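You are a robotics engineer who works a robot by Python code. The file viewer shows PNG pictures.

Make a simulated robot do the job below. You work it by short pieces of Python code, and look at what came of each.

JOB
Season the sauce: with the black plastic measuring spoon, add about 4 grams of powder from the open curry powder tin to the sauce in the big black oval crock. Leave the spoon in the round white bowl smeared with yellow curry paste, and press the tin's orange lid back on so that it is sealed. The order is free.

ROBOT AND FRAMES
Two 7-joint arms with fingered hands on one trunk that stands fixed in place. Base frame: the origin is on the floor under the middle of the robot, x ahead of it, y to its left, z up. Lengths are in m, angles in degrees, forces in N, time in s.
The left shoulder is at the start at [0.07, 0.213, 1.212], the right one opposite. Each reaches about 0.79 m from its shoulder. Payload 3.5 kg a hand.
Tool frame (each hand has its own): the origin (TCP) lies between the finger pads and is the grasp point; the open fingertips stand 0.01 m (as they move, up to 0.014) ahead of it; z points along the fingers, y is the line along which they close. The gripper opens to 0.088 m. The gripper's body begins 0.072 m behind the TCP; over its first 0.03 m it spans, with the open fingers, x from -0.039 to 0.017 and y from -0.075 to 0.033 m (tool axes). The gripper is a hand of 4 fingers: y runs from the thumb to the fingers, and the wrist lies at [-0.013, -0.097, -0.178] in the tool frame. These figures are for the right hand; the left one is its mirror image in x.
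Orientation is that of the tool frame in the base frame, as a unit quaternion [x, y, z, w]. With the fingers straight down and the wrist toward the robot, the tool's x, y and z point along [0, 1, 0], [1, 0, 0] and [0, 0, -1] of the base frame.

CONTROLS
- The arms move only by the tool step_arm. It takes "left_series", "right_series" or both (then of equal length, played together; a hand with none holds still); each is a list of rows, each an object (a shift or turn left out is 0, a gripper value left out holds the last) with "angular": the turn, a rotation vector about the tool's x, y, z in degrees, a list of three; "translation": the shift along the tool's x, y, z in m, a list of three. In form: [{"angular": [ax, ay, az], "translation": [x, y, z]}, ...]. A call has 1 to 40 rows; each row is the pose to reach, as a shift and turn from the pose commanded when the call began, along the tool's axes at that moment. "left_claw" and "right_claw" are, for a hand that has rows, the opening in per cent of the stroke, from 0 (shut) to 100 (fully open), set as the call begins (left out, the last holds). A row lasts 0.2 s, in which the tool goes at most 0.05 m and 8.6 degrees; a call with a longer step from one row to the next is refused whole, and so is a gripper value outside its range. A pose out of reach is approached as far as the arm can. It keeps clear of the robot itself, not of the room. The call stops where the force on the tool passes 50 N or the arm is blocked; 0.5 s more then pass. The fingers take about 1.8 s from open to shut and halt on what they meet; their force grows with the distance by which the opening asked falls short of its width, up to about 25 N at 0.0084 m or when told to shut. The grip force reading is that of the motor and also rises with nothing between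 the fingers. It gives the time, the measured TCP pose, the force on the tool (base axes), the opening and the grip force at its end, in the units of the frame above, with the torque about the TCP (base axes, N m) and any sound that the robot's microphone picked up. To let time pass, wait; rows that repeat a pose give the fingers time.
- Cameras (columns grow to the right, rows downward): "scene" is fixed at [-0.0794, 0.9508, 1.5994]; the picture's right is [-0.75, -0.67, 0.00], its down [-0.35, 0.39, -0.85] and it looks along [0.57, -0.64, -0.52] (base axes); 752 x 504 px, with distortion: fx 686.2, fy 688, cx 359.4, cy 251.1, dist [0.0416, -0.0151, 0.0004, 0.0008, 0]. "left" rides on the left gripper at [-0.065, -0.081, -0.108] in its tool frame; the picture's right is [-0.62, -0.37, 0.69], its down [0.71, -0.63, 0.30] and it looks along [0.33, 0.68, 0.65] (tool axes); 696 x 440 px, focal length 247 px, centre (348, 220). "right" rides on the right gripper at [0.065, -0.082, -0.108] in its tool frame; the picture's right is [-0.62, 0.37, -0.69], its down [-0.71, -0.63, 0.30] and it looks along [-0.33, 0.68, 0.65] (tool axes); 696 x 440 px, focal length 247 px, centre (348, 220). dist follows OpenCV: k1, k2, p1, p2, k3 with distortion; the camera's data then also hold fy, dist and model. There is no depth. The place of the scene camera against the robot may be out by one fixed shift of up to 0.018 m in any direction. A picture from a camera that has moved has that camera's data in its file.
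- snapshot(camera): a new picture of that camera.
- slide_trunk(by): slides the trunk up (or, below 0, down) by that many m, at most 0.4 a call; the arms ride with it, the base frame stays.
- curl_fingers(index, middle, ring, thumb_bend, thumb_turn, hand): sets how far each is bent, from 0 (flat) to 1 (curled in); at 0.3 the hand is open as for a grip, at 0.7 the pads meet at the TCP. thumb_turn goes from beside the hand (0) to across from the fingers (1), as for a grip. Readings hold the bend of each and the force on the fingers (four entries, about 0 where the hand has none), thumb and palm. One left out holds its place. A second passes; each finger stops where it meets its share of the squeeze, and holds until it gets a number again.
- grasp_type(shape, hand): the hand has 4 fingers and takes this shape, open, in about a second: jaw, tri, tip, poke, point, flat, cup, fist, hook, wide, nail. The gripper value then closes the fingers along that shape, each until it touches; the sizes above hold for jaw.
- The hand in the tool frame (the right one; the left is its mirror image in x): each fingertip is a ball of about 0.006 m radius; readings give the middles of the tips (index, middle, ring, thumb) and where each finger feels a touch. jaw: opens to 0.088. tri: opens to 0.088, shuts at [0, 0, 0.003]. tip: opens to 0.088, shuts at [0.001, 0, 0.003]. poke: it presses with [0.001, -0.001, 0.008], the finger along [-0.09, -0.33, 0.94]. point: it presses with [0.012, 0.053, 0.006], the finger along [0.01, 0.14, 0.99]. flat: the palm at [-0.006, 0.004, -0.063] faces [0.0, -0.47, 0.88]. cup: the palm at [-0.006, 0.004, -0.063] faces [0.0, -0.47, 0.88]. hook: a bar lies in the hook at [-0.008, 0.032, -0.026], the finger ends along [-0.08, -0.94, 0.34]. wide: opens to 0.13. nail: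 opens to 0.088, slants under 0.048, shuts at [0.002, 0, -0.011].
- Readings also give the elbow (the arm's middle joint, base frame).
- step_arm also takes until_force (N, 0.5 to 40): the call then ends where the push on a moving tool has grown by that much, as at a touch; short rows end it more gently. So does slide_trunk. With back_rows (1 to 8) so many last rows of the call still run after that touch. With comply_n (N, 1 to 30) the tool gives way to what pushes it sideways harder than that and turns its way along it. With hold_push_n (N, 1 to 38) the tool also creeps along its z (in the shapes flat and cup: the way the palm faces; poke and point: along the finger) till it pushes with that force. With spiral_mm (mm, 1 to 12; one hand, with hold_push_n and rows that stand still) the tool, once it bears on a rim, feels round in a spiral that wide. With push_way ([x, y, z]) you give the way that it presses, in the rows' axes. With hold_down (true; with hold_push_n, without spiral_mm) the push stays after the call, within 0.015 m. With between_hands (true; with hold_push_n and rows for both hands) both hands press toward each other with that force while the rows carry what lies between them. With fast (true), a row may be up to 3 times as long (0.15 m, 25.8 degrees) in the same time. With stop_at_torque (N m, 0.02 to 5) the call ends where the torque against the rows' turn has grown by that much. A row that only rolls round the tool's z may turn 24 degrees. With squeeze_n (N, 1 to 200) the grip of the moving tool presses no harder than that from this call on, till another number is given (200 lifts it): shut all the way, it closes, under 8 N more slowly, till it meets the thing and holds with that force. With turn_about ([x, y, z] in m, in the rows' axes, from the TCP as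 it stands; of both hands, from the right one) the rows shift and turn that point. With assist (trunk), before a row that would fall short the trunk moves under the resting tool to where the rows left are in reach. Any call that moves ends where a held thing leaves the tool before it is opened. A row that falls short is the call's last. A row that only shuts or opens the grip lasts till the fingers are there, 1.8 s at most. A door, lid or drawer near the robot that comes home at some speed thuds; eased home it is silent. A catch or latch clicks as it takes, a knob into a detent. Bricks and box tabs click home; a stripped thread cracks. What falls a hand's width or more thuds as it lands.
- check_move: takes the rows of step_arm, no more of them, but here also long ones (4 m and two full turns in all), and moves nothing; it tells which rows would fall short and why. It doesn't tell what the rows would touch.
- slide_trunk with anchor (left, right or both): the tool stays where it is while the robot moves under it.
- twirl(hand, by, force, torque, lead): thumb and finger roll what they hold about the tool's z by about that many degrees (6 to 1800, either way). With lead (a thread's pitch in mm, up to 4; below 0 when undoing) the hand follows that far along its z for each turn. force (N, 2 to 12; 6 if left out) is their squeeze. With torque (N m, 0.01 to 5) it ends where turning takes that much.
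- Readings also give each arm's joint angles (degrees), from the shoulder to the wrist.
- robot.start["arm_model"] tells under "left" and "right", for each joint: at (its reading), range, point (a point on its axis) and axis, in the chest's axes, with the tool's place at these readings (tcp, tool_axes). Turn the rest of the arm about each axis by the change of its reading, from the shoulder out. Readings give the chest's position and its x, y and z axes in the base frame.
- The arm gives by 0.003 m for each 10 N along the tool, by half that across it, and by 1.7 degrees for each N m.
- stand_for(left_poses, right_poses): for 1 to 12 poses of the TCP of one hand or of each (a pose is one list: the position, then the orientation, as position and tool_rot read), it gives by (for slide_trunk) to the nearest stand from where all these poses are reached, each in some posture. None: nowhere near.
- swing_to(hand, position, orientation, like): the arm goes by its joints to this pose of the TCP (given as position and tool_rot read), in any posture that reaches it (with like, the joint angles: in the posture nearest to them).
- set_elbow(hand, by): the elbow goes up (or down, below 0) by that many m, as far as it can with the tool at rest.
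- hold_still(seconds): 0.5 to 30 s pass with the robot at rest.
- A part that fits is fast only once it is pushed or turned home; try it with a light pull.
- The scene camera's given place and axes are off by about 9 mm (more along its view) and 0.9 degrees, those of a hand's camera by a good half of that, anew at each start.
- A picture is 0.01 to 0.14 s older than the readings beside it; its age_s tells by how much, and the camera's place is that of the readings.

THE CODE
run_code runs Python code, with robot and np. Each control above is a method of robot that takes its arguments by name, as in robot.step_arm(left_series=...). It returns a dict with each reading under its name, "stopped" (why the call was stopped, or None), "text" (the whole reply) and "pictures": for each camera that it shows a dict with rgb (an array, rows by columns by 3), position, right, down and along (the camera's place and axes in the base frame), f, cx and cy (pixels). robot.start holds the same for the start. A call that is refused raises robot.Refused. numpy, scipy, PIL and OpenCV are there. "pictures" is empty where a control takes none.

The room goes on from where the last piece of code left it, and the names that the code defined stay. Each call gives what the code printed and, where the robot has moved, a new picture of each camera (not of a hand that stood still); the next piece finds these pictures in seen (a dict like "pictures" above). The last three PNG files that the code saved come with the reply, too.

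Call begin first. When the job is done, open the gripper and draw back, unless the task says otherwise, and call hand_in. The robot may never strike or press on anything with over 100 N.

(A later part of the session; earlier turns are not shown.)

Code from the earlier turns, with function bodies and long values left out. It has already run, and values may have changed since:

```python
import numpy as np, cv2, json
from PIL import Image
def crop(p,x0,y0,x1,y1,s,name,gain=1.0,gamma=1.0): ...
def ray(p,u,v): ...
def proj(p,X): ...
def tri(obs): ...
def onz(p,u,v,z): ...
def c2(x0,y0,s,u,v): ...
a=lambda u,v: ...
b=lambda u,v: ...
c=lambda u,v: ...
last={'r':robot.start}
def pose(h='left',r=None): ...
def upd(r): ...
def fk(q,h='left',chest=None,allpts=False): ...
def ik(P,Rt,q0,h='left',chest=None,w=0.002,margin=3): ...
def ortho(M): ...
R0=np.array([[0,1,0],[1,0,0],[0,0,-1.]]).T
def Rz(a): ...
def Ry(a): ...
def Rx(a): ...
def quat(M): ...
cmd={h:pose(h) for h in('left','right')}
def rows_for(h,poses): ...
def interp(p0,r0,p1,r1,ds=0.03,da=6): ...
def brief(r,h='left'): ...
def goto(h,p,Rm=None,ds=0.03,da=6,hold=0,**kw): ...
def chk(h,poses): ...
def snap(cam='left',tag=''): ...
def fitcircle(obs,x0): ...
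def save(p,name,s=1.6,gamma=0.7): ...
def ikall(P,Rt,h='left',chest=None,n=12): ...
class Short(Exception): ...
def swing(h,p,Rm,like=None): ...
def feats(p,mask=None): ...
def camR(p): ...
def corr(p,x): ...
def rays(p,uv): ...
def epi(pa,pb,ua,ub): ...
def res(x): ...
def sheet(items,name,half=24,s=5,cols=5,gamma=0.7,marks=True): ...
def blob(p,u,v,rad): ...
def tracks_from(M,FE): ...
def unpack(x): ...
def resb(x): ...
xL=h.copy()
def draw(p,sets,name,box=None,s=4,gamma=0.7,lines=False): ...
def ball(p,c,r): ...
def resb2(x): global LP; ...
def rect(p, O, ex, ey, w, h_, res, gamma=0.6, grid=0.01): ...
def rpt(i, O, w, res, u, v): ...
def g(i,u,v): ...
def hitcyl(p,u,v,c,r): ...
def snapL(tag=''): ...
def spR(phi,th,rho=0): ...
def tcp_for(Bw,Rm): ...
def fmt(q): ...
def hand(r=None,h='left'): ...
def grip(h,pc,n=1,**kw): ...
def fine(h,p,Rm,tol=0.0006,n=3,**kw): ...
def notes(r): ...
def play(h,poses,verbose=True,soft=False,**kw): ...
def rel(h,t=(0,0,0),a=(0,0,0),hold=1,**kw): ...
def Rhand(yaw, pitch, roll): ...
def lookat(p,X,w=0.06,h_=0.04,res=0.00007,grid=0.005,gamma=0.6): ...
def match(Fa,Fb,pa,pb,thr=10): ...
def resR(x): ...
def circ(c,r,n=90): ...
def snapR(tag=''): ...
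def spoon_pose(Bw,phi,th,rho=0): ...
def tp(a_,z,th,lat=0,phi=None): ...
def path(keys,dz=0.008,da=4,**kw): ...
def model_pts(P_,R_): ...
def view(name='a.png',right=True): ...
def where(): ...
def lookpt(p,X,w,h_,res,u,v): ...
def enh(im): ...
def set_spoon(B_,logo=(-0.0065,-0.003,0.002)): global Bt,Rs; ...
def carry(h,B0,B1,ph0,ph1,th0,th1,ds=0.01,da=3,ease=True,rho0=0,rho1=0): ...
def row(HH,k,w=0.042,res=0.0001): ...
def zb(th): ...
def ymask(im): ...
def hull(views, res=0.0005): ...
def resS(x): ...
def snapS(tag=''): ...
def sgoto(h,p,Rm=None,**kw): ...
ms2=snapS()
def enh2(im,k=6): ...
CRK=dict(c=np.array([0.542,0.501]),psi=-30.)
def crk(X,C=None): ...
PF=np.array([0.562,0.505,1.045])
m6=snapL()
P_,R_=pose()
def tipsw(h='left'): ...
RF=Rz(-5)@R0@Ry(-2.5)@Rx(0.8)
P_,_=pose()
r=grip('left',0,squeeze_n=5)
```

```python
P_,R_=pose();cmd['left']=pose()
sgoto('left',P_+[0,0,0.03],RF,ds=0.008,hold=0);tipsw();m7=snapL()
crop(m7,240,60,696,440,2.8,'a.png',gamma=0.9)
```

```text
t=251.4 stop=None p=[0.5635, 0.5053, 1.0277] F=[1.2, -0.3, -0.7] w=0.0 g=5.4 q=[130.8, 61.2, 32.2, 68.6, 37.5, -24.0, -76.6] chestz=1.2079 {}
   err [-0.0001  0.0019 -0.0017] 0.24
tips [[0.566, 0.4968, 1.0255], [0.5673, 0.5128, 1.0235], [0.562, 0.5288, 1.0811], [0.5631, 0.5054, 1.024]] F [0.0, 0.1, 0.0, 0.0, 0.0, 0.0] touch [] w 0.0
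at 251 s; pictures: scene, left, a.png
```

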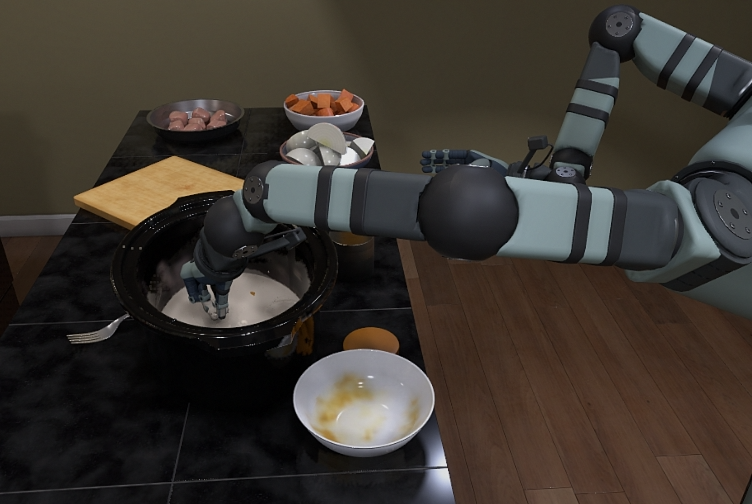

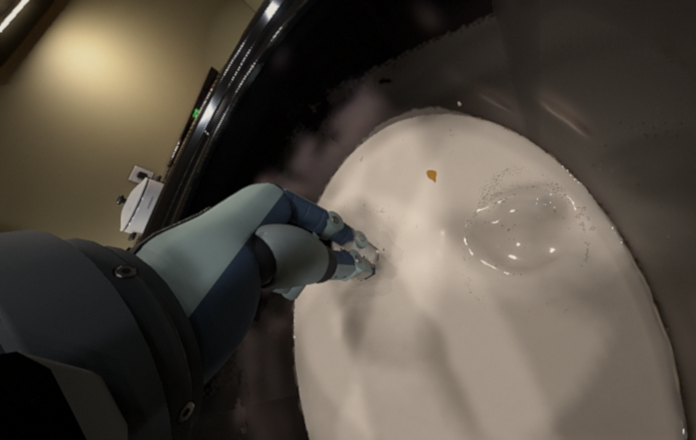

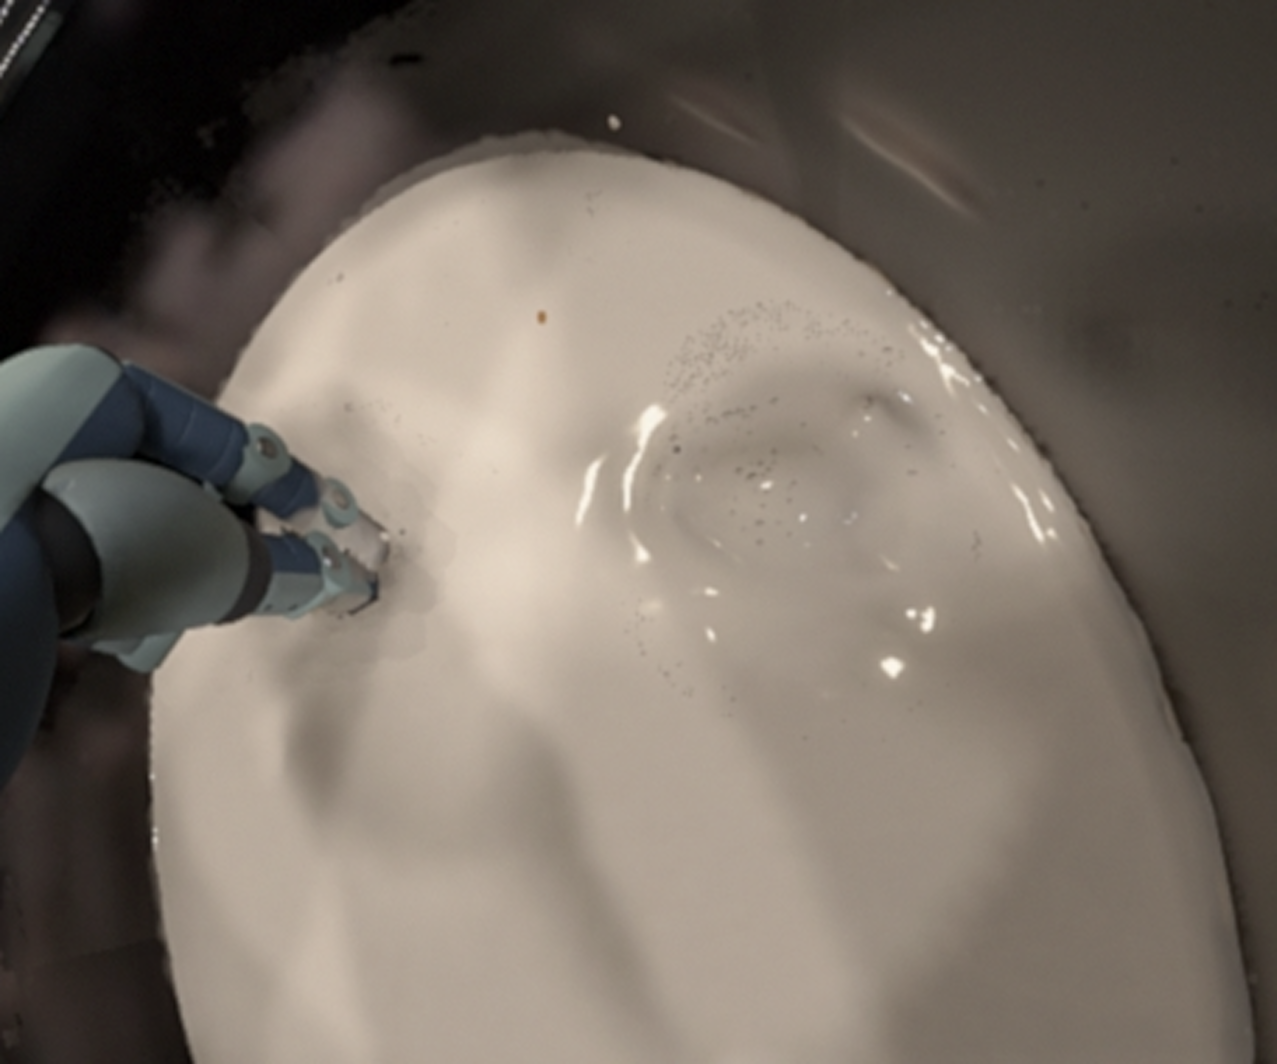

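```python
m8=snapL();s_last=seen['left'];s_last=corr(s_last,xL)
ims=[rect(k,[0.56,0.46,1.013],[1,0,0],[0,1,0],0.16,0.16,0.00036,grid=0.01,gamma=1.2) for k in (m7,s_last,m8)]
Image.fromarray(np.vstack([np.hstack(ims),np.hstack([enh2(rect(k,[0.56,0.46,1.013],[1,0,0],[0,1,0],0.16,0.16,0.00036,grid=0,gamma=1.2),8) for k in (m7,s_last,m8)])])).save('a.png')
```

```text
at 254 s; pictures: a.png
```

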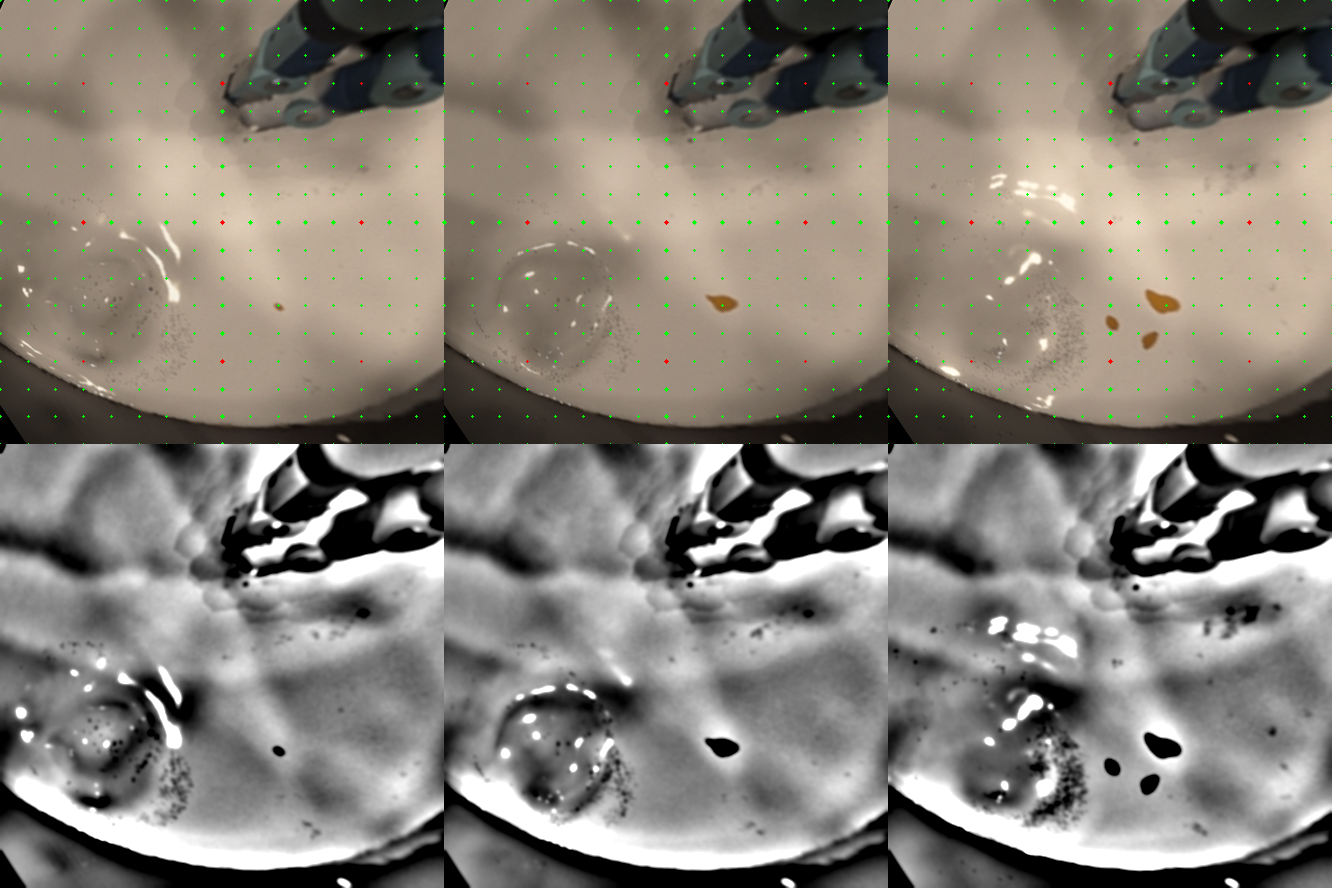

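```python
W=[]
for i in range(6):
    upd(robot.hold_still(seconds=0.5));W.append(snapL())
ims=[rect(k,[0.535,0.46,1.013],[1,0,0],[0,1,0],0.16,0.16,0.00036,grid=0.01,gamma=1.2) for k in W]
Image.fromarray(np.vstack([np.hstack(ims[:3]),np.hstack(ims[3:])])).save('a.png');print(last['r']['time'])
```

```text
259.3
at 259 s; pictures: scene, a.png
```

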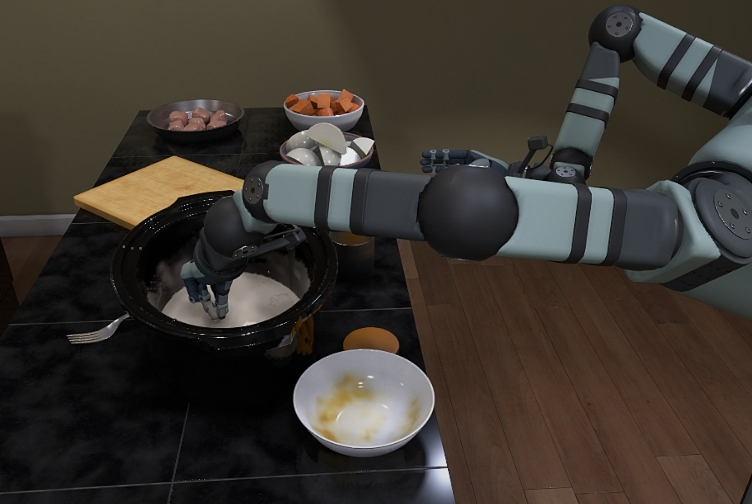

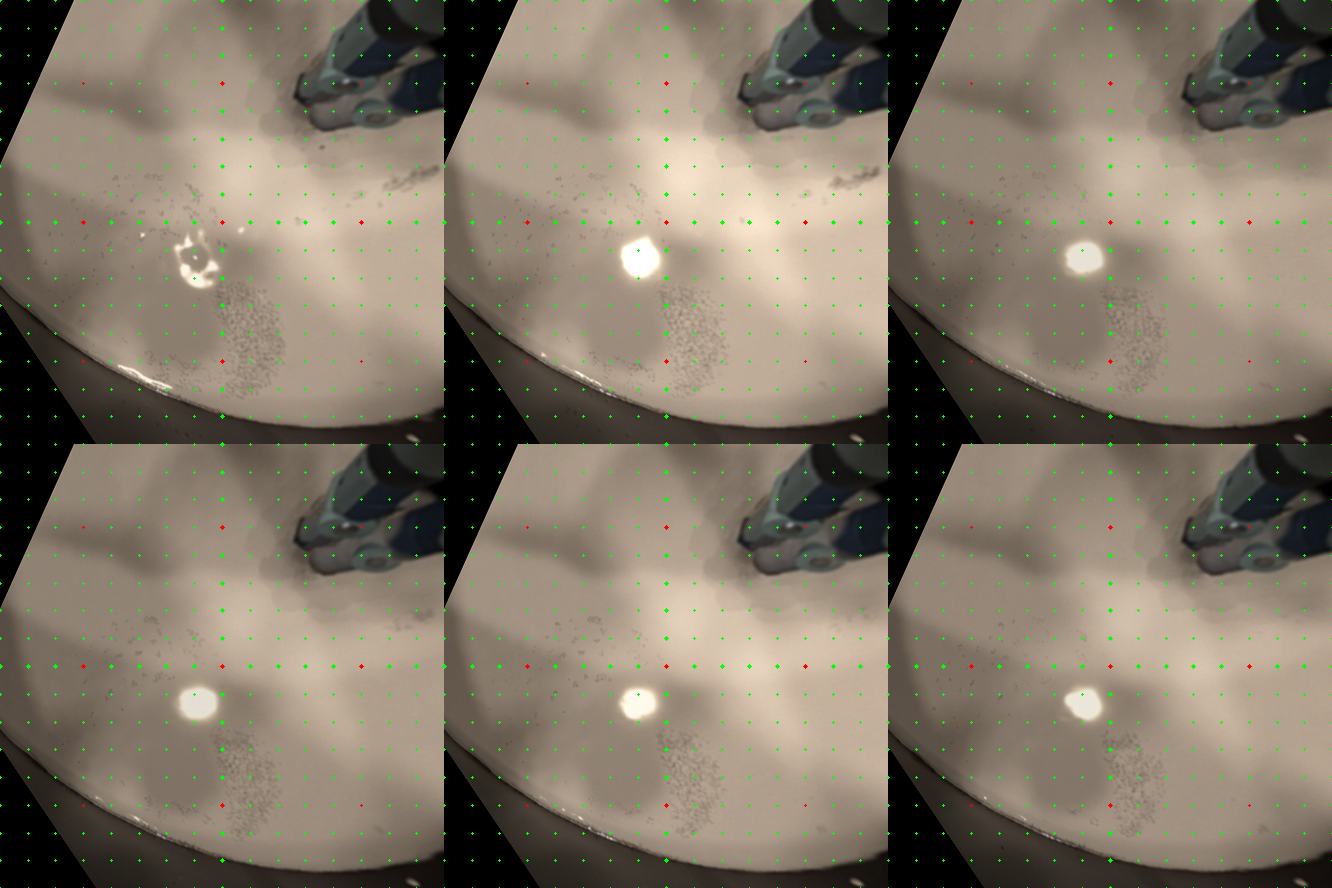

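```python
def wcr(e1,e2,z,C=None):
    C=C or CRK;a_=np.radians(C['psi']);return np.array([*(C['c']+e1*np.array([np.cos(a_),np.sin(a_)])+e2*np.array([-np.sin(a_),np.cos(a_)])),z])
CAML=np.array([-0.0675,-0.0877,-0.1174])
def clear(P_,R_,q0=None):
    q,ep,ea=ik(P_,R_,last['r']['left_joint angles'] if q0 is None else q0);pts=fk(q,allpts=True)[2]
    c=P_+R_@CAML;w=P_+R_@np.array([0.013,-0.097,-0.178])
    print('q',fmt(q),round(ep,4),'cam',crk(c)[0],round(c[2],3),'wrist',crk(w)[0],round(w[2],3),'j6',crk(pts[5])[0],round(pts[5][2],3),'j5',crk(pts[4])[0],round(pts[4][2],3),'elb',pts[3])
RF=Rz(-30)@R0@Ry(-17)@Rx(0.8)
PF=wcr(0.018,-0.043,1.0005);clear(PF,RF)
sgoto('left',[*pose()[0][:2],1.045],hold=0,left_claw=100)
sgoto('left',[PF[0],PF[1],1.035],RF,hold=0,until_force=4);m9=snapL();tipsw();print(last['r']['left_elbow'])
```

```text
q [118, 57, 32, 56, 26, -57, -86] 0.0 cam [-0.0681 -0.0729] 1.134 wrist [-0.0765  0.0219] 1.168 j6 [-0.0764  0.0214] 1.168 j5 [-0.103 -0.028] 1.214 elb [0.2352 0.453  1.2669]
t=262.2 stop=None p=[0.5639, 0.5055, 1.0442] F=[-0.4, 0.5, -0.6] w=0.0822 g=0.1 q=[132.6, 60.2, 31.7, 67.3, 39.1, -25.6, -76.9] chestz=1.2079 {}
   err [ 0.0003  0.0002 -0.0008] 0.24
t=265.0 stop=None p=[0.5357, 0.4553, 1.035] F=[0.6, 0.0, -0.2] w=0.0878 g=0.1 q=[124.5, 56.4, 30.0, 57.1, 31.8, -58.8, -88.0] chestz=1.2079 {}
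   err [-0.0004  0.0005  0.    ] 0.44
tips [[0.5734, 0.423, 1.0349], [0.5811, 0.4344, 1.0279], [0.5482, 0.4874, 1.074], [0.4923, 0.4807, 1.0345]] F [0.0, 0.0, 0.0, 0.0, 0.0, 0.0] touch [] w 0.0878
[0.2286, 0.4517, 1.2861]
at 265 s; pictures: scene, left
```

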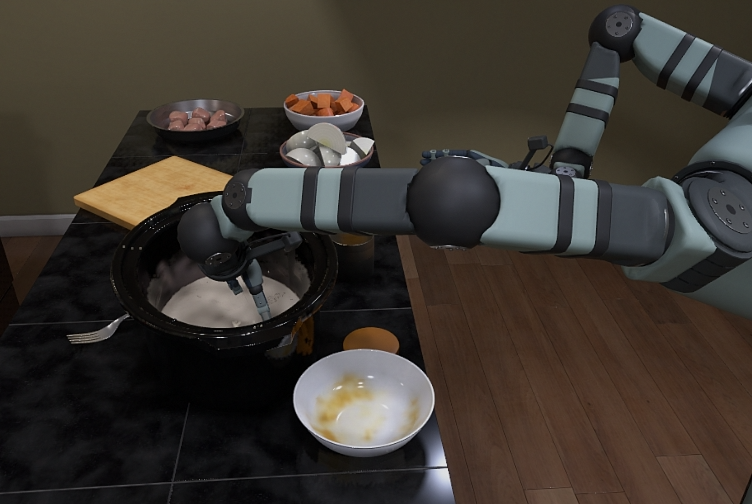

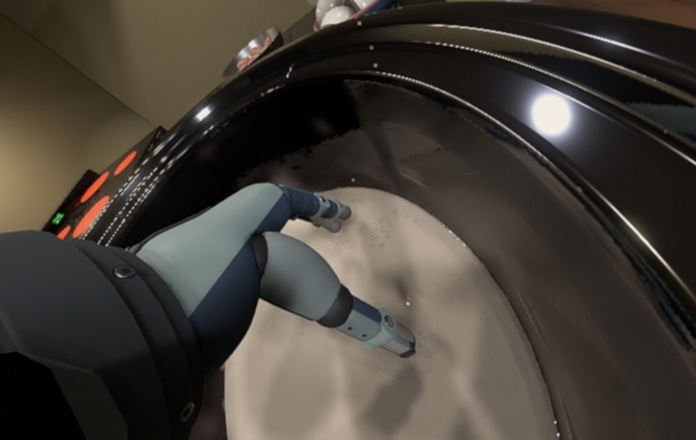

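```python
r=sgoto('left',[PF[0],PF[1],0.995],RF,ds=0.005,hold=0,until_force=2.2,soft=True);tipsw();W=[snapL()]
r=grip('left',45,squeeze_n=5);tipsw();W.append(snapL())
r=grip('left',0,squeeze_n=5);tipsw();W.append(snapL())
Image.fromarray(np.hstack([draw(k,[],None,(220,150,660,440),1.0,gamma=0.8) for k in W])).save('a.png')
```

```text
NOTE ["stopped in row 8 (left hand): the force on the tool changed by as much as was asked; the commanded pose now lies on the row's line, as far along as the tool got"]
  !! off 0.0072 0.42 stopped in row 8 (left hand): the force on the tool changed by as much as was asked; the commanded pose now lies on the row's line, as far along as the tool got
t=269.5 stop=stopped in row 8 (left hand): the force on the tool changed by as much as was asked; the commanded pose now lies on the row's line, as far along as the tool got p=[0.5361, 0.4553, 1.0022] F=[-0.3, 0.1, 1.4] w=0.0878 g=0.1 q=[119.0, 57.6, 32.0, 57.1, 27.5, -56.7, -87.2] chestz=1.2079 {}
tips [[0.5738, 0.423, 1.0023], [0.5814, 0.4354, 0.9966], [0.5484, 0.4874, 1.0412], [0.4922, 0.4814, 1.0012]] F [0.1, 0.5, 0.0, 0.0, 0.0, 0.0] touch [None, [0.5842, 0.4344, 0.9886], None, None] w 0.0878
{'width': 0.0369, 'grasp_force': 0.0, 'shape': 'tri', 'bend': [0.52, 0.52, 0.95, 0.53, 1.0], 'finger forces': [0.0, 0.1, 0.1, 0.0, 0.0, 0.1], 'fingertips': [[-0.0077, 0.0254, 0.0035], [0.0078, 0.0252, 0.0029], [0.0204, -0.0057, -0.0452], [-0.0001, -0.0256, 0.0038]]}
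None []
tips [[0.5528, 0.4364, 0.9995], [0.5602, 0.4494, 0.9955], [0.5475, 0.4872, 1.0384], [0.5125, 0.4685, 0.9978]] F [0.0, 0.1, 0.1, 0.0, 0.0, 0.1] touch [] w 0.0369
{'width': 0.0046, 'grasp_force': 3.5, 'shape': 'tri', 'bend': [0.66, 0.66, 0.95, 0.65, 1.0], 'finger forces': [1.3, 1.0, 0.0, 0.0, 2.1, 0.0], 'fingertips': [[-0.0078, 0.0063, 0.004], [0.0071, 0.0088, 0.0042], [0.0204, -0.0057, -0.0452], [-0.0003, -0.0154, 0.0025]], 'touch': [[-0.0068, 0.0004, 0.0038], [0.0088, 0.0033, 0.0043], None, [0.0002, -0.0096, 0.0029]]}
None []
tips [[0.5364, 0.4459, 0.9994], [0.5457, 0.4569, 0.9949], [0.5477, 0.4872, 1.0385], [0.5216, 0.4635, 0.999]] F [1.3, 1.0, 0.0, 0.0, 2.1, 0.0] touch [[0.5318, 0.4498, 0.9994], [0.5418, 0.461, 0.9944], None, [0.5268, 0.4608, 0.9984]] w 0.0046
at 273 s; pictures: scene, left, a.png
```

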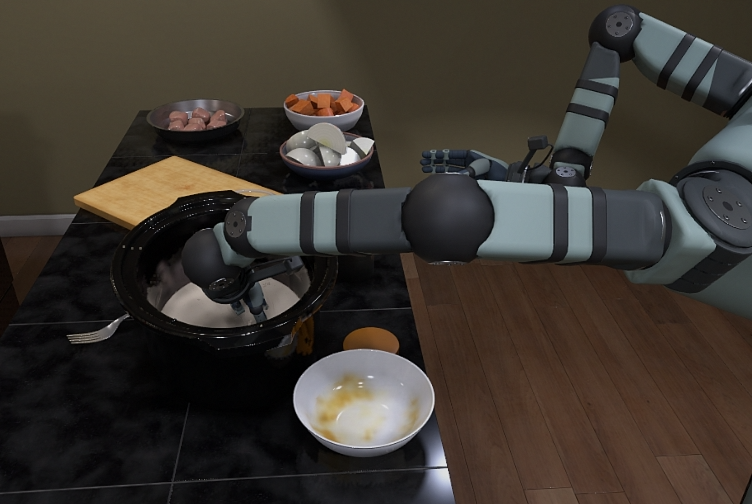

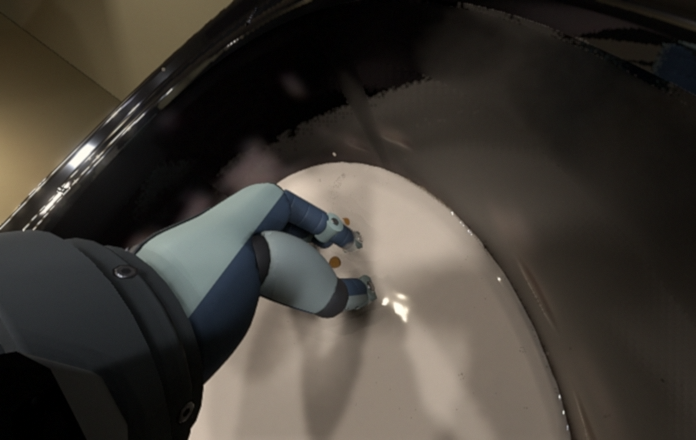

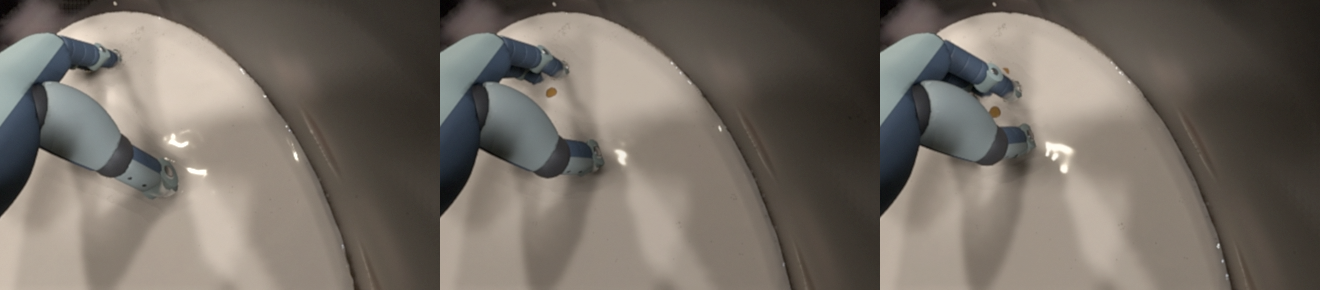

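```python
r=grip('left',0,n=2,squeeze_n=8);tipsw()
P_,R_=pose();cmd['left']=pose()
r=sgoto('left',P_+[0,0,0.028],R_,ds=0.004,hold=0,soft=True);tipsw();hand();m10=snapL()
crop(m10,220,130,600,440,3.2,'a.png',gamma=0.7)
```

```text
{'width': 0.0041, 'grasp_force': 7.9, 'shape': 'tri', 'bend': [0.69, 0.68, 1.0, 0.65, 1.0], 'finger forces': [5.3, 4.1, 0.0, 0.0, 9.5, 0.0], 'fingertips': [[-0.0067, 0.0037, 0.004], [0.0075, 0.0082, 0.004], [0.0205, -0.004, -0.0545], [0.0016, -0.0143, 0.0027]], 'touch': [[-0.0058, 0.001, 0.0045], [0.009, 0.0037, 0.003], None, [0.0011, -0.0099, 0.0031]]}
None []
tips [[0.5346, 0.4479, 0.9993], [0.5453, 0.4574, 0.9951], [0.5506, 0.4885, 1.0474], [0.5233, 0.4642, 0.9984]] F [5.3, 4.1, 0.0, 0.0, 9.5, 0.0] touch [[0.5326, 0.4499, 0.9986], [0.5423, 0.4611, 0.9956], None, [0.5268, 0.4615, 0.9981]] w 0.0041
  NOTE ['heard: thud', 'stopped in row 5 (left hand): the held thing left the tool; the commanded pose is now the measured one']
  !! off 0.0144 0.0 stopped in row 5 (left hand): the held thing left the tool; the commanded pose is now the measured one
t=277.0 stop=stopped in row 5 (left hand): the held thing left the tool; the commanded pose is now the measured one p=[0.5349, 0.4565, 1.0148] F=[0.0, 0.9, -0.4] w=0.0001 g=0.5 q=[121.6, 57.2, 30.7, 57.5, 28.9, -57.4, -87.2] chestz=1.2079 {'heard': 'thud'}
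tips [[0.5304, 0.4489, 1.0144], [0.5389, 0.461, 1.0081], [0.5478, 0.4877, 1.0534], [0.5285, 0.4601, 1.0122]] F [0.1, 0.0, 0.1, 0.0, 0.0, 0.0] touch [] w 0.0001
{'width': 0.0001, 'grasp_force': 0.5, 'shape': 'tri', 'bend': [0.71, 0.71, 0.95, 0.7, 1.0], 'finger forces': [0.1, 0.0, 0.1, 0.0, 0.0, 0.0], 'fingertips': [[-0.0083, 0.0, 0.003], [0.0076, 0.0013, 0.0047], [0.0207, -0.0054, -0.0466], [0.0006, -0.0073, 0.0027]]}
at 277 s; pictures: scene, left, a.png
```

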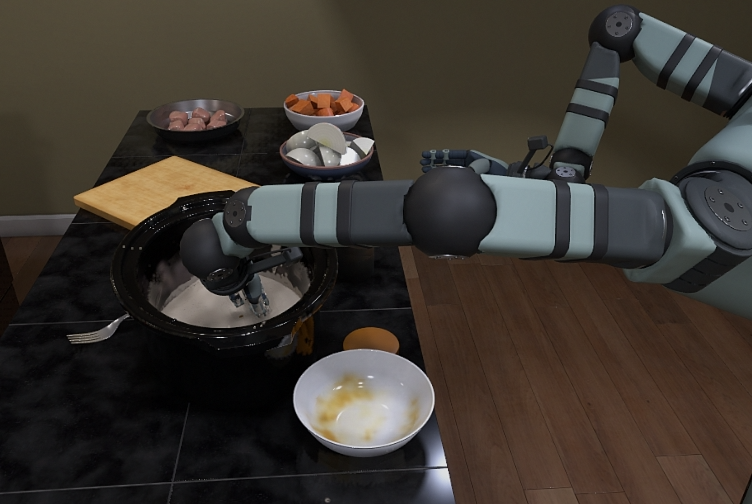

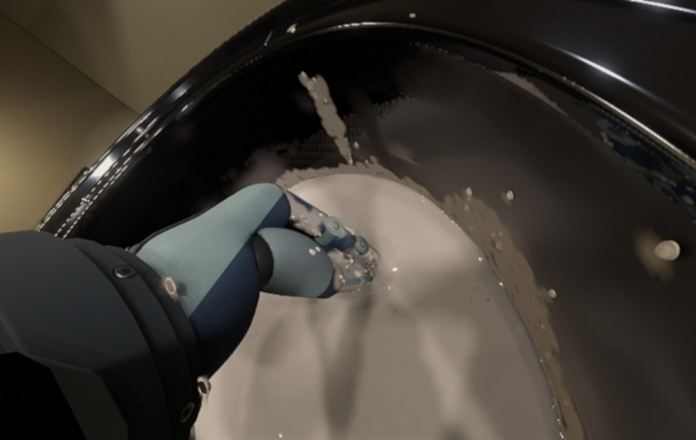

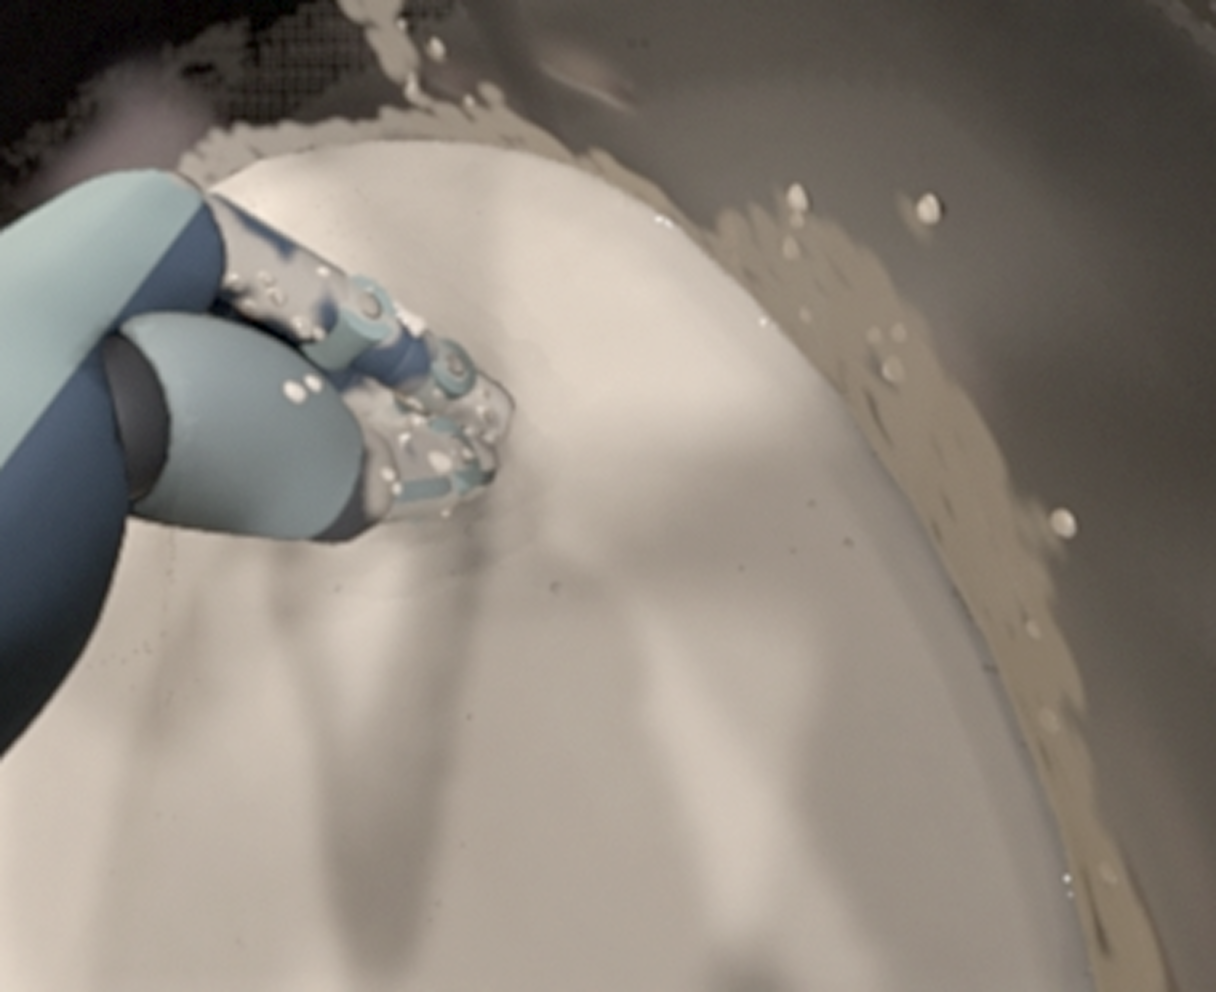

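```python
n_s=snapS();n_r=snapR();n_l=snapL()
d=np.abs(n_s['rgb'].astype(float)-ms2['rgb'].astype(float)).max(2)
Image.fromarray(np.vstack([cv2.resize(((n_s['rgb']/255.)**0.55*255).astype(np.uint8)[150:,:480],None,fx=2.6,fy=2.6,interpolation=cv2.INTER_CUBIC)])).save('a.png')
Image.fromarray(cv2.resize(np.clip(cv2.GaussianBlur(d,(0,0),0.7)*6,0,255).astype(np.uint8),None,fx=1.6,fy=1.6)).save('b.png')
save(n_r,'c.png',s=1.8,gamma=0.55)
```

```text
at 279 s; pictures: a.png, b.png, c.png
```

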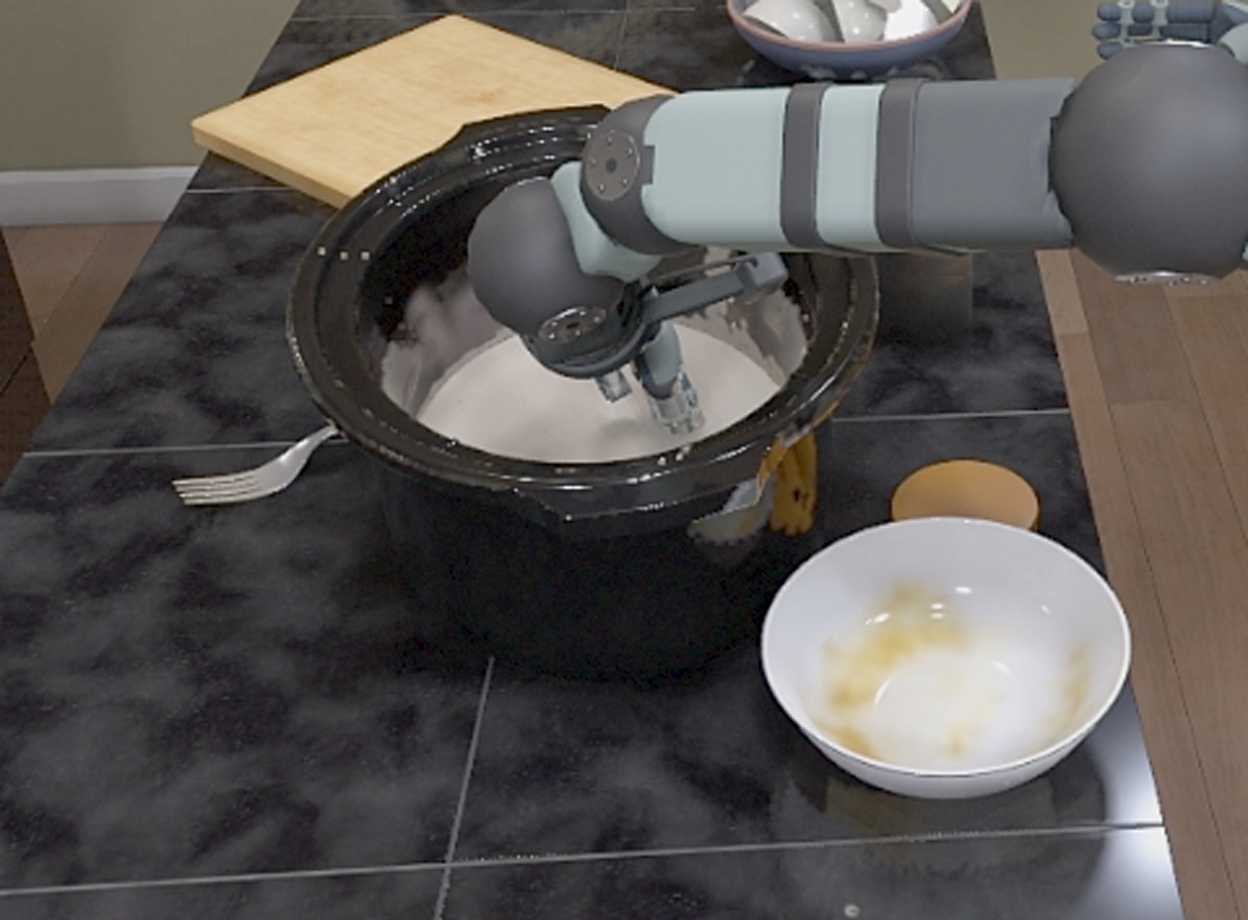

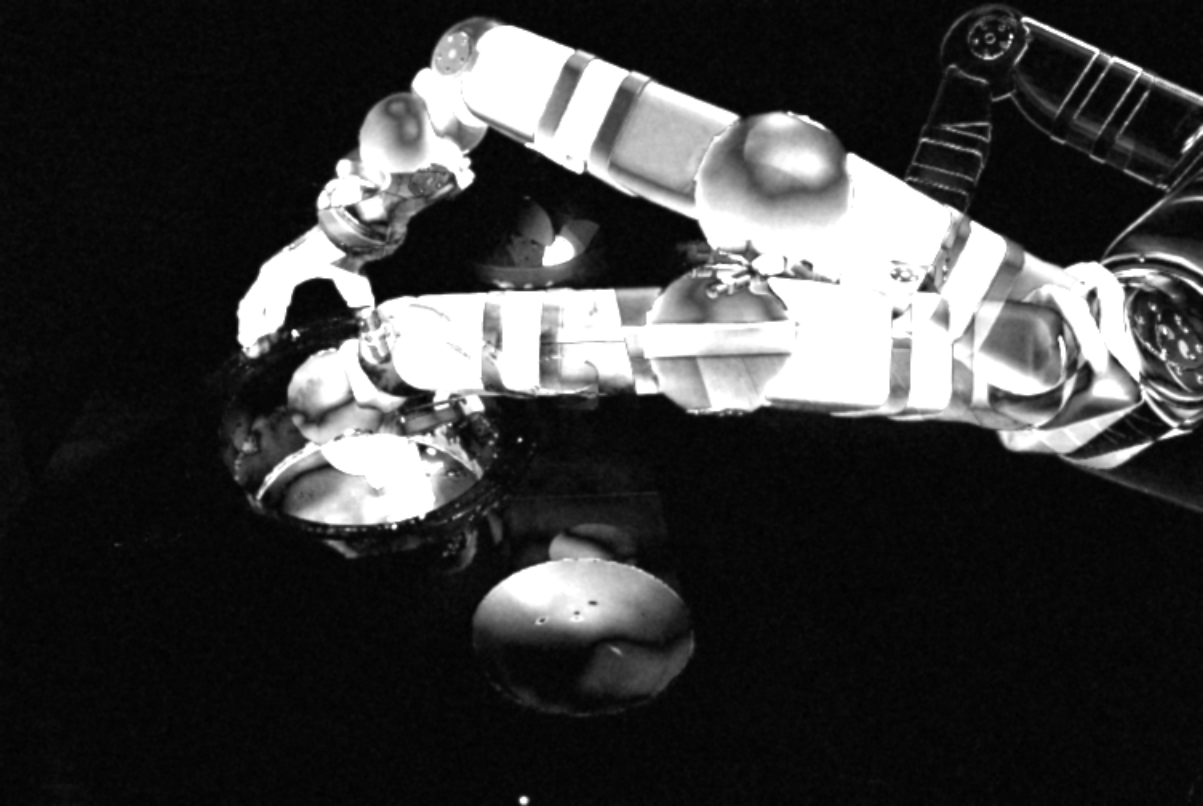

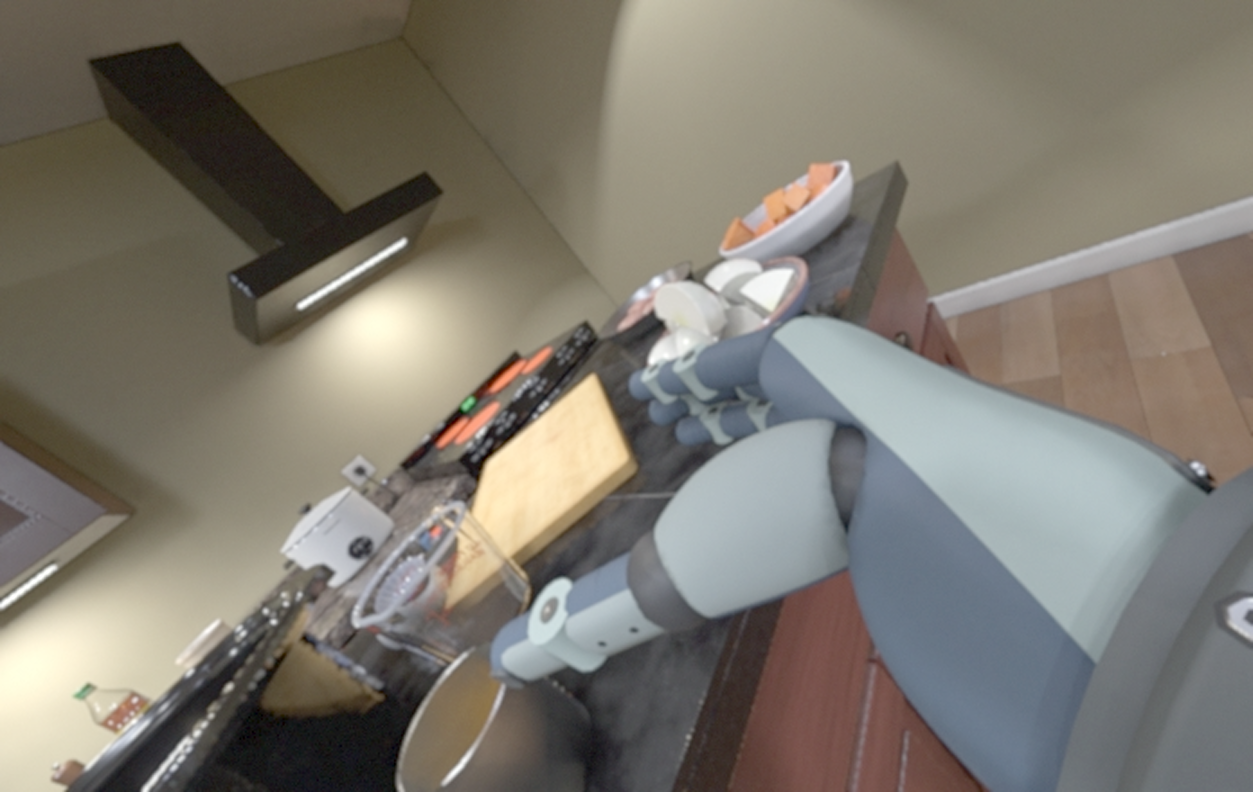

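```python
cmd['left']=pose()
sgoto('left',wcr(0.02,-0.01,1.06),Rz(-20)@R0@Ry(-10),hold=0,left_claw=20,squeeze_n=2);W=[snapL()]
sgoto('left',wcr(0.0,0.045,1.12),Rz(0)@R0@Ry(0),hold=0);W.append(snapL())
ims=[rect(k,[0.542,0.5,1.013],[1,0,0],[0,1,0],0.28,0.25,0.00042,grid=0.02,gamma=1.1) for k in W]
Image.fromarray(np.vstack([np.hstack(ims),np.hstack([enh2(rect(k,[0.542,0.5,1.013],[1,0,0],[0,1,0],0.28,0.25,0.00042,grid=0,gamma=1.1),7) for k in W])])).save('a.png')
```

```text
t=282.6 stop=None p=[0.5535, 0.4801, 1.0603] F=[-0.5, -0.2, -1.2] w=0.0166 g=0.0 q=[131.5, 57.7, 28.8, 60.7, 34.5, -46.4, -83.5] chestz=1.2079 {}
   err [-0.0008 -0.0022  0.0003] 0.18
t=284.1 stop=None p=[0.5612, 0.5413, 1.1209] F=[0.8, 0.0, -0.3] w=0.0164 g=0.0 q=[141.3, 54.3, 24.7, 59.6, 43.4, -31.7, -76.0] chestz=1.2079 {}
   err [-0.0033  0.0013  0.0009] 0.27
at 284 s; pictures: scene, left, a.png
```

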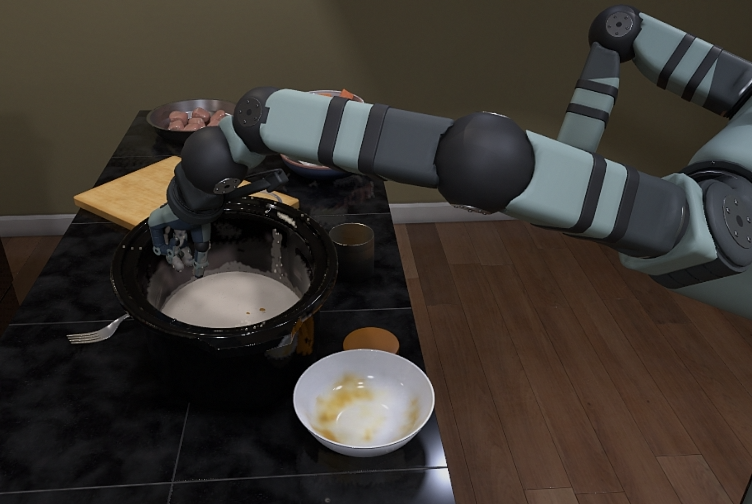

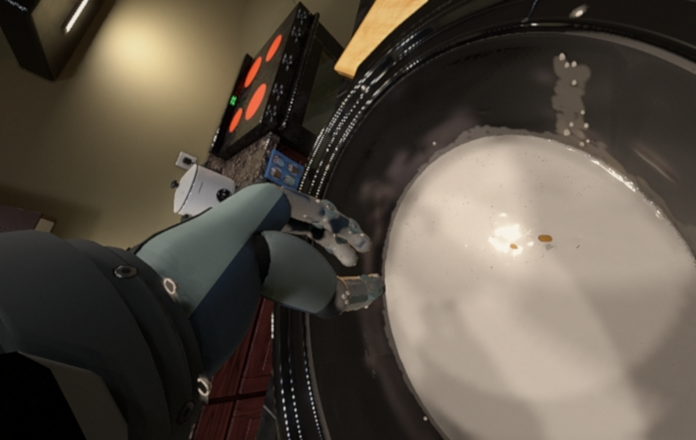

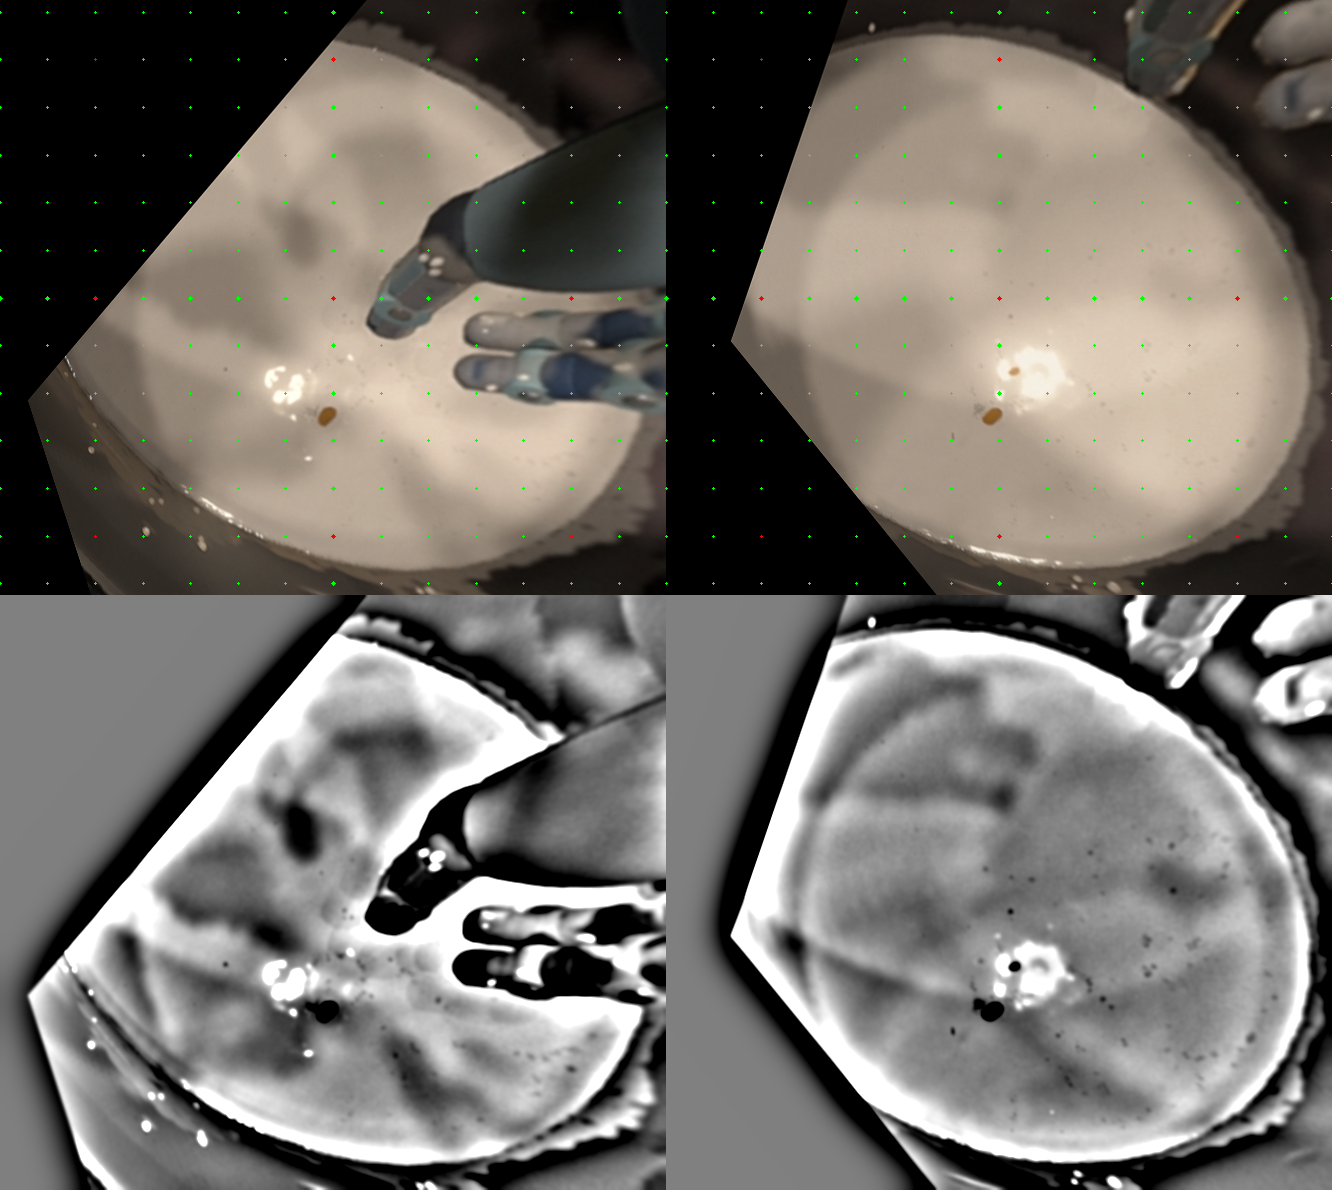

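```python
def probe(e1,e2,yaw,pitch,sq=2,op=100,roll=0.8):
    RF=Rz(yaw)@R0@Ry(pitch)@Rx(roll);PF=wcr(e1,e2,1.0);clear(PF,RF)
    P_,R_=pose()
    if P_[2]<1.03: sgoto('left',[P_[0],P_[1],1.035],hold=0,verbose=False)
    sgoto('left',[PF[0],PF[1],1.035],RF,hold=0,left_claw=op,verbose=False,ds=0.025,da=7)
    if last['r']['left_width']<0.088*op/100-0.004: grip('left',op)
    sgoto('left',[PF[0],PF[1],1.012],RF,hold=0,verbose=False,until_force=3)
    r=sgoto('left',[PF[0],PF[1],0.993],RF,ds=0.005,hold=0,until_force=2.2,soft=True);tipsw()
    W=[snapL()]
    r=grip('left',35,squeeze_n=sq);tipsw();W.append(snapL())
    r=grip('left',0,squeeze_n=sq);tipsw();W.append(snapL())
    Image.fromarray(np.hstack([draw(k,[],None,(220,100,660,440),1.0,gamma=0.8) for k in W])).save('a.png')
RF=Rz(-72)@R0@Ry(5);clear(wcr(0.033,-0.022,1.0),RF)
chk('left',[(wcr(0.033,-0.022,1.1),RF),(wcr(0.033,-0.022,1.0),RF)])
```

```text
q [110, 47, 25, 41, 7, -74, -115] 0.0 cam [-0.084  -0.0209] 1.111 wrist [-0.0408  0.041 ] 1.178 j6 [-0.041   0.0405] 1.178 j5 [-0.0757 -0.0164] 1.206 elb [0.2757 0.4223 1.255 ]
every row is in reach
left fingertips at the last pose, as now bent (base frame): [[0.557, 0.448, 0.995], [0.571, 0.453, 0.998], [0.574, 0.476, 1.049], [0.555, 0.479, 0.997]]
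at 286 s; pictures: scene
```

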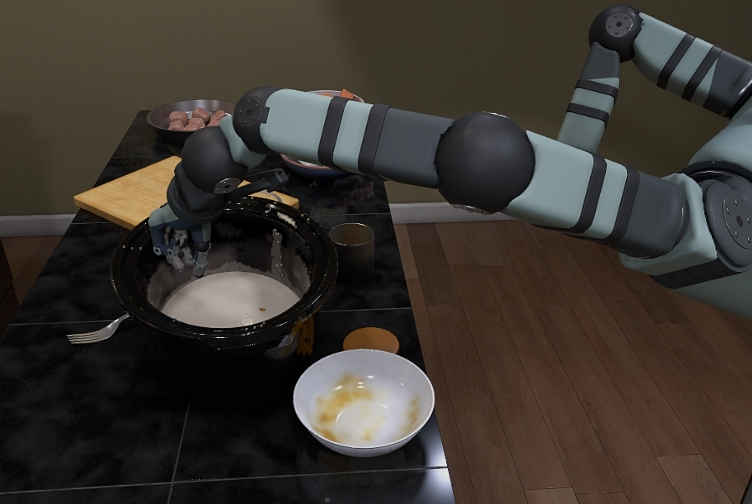

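```python
sgoto('left',wcr(0.033,-0.012,1.09),Rz(-72)@R0@Ry(0),hold=0,ds=0.025,da=7,left_claw=100)
probe(0.033,-0.020,-72,0)
```

```text
NOTE ['left hand out of reach, approached as far as the arm can: row 11 (row 11: the arm is stretched; short by 0.003 m and 3.0 degrees)']
  !! off 0.0043 3.11 None
t=291.2 stop=None p=[0.5647, 0.4775, 1.0926] F=[-0.5, -0.1, 0.0] w=0.082 g=0.0 q=[108.3, 41.0, 25.0, 18.1, 3.5, -95.2, -102.8] chestz=1.2079 {}
Traceback (most recent call last):
  File "code72", line 2, in <module>
    sgoto('left',wcr(0.033,-0.012,1.09),Rz(-72)@R0@Ry(0),hold=0,ds=0.025,da=7,left_claw=100)
    ~~~~~^^^^^^^^^^^^^^^^^^^^^^^^^^^^^^^^^^^^^^^^^^^^^^^^^^^^^^^^^^^^^^^^^^^^^^^^^^^^^^^^^^^
  File "code56", line 5, in sgoto
    return goto(h,p,Rm,**kw)
  File "code4", line 59, in goto
    return play(h,ps,**kw)
  File "code27", line 15, in play
    if not soft: raise Short()
                 ^^^^^^^^^^^^^
Short
at 291 s; pictures: scene, left
```

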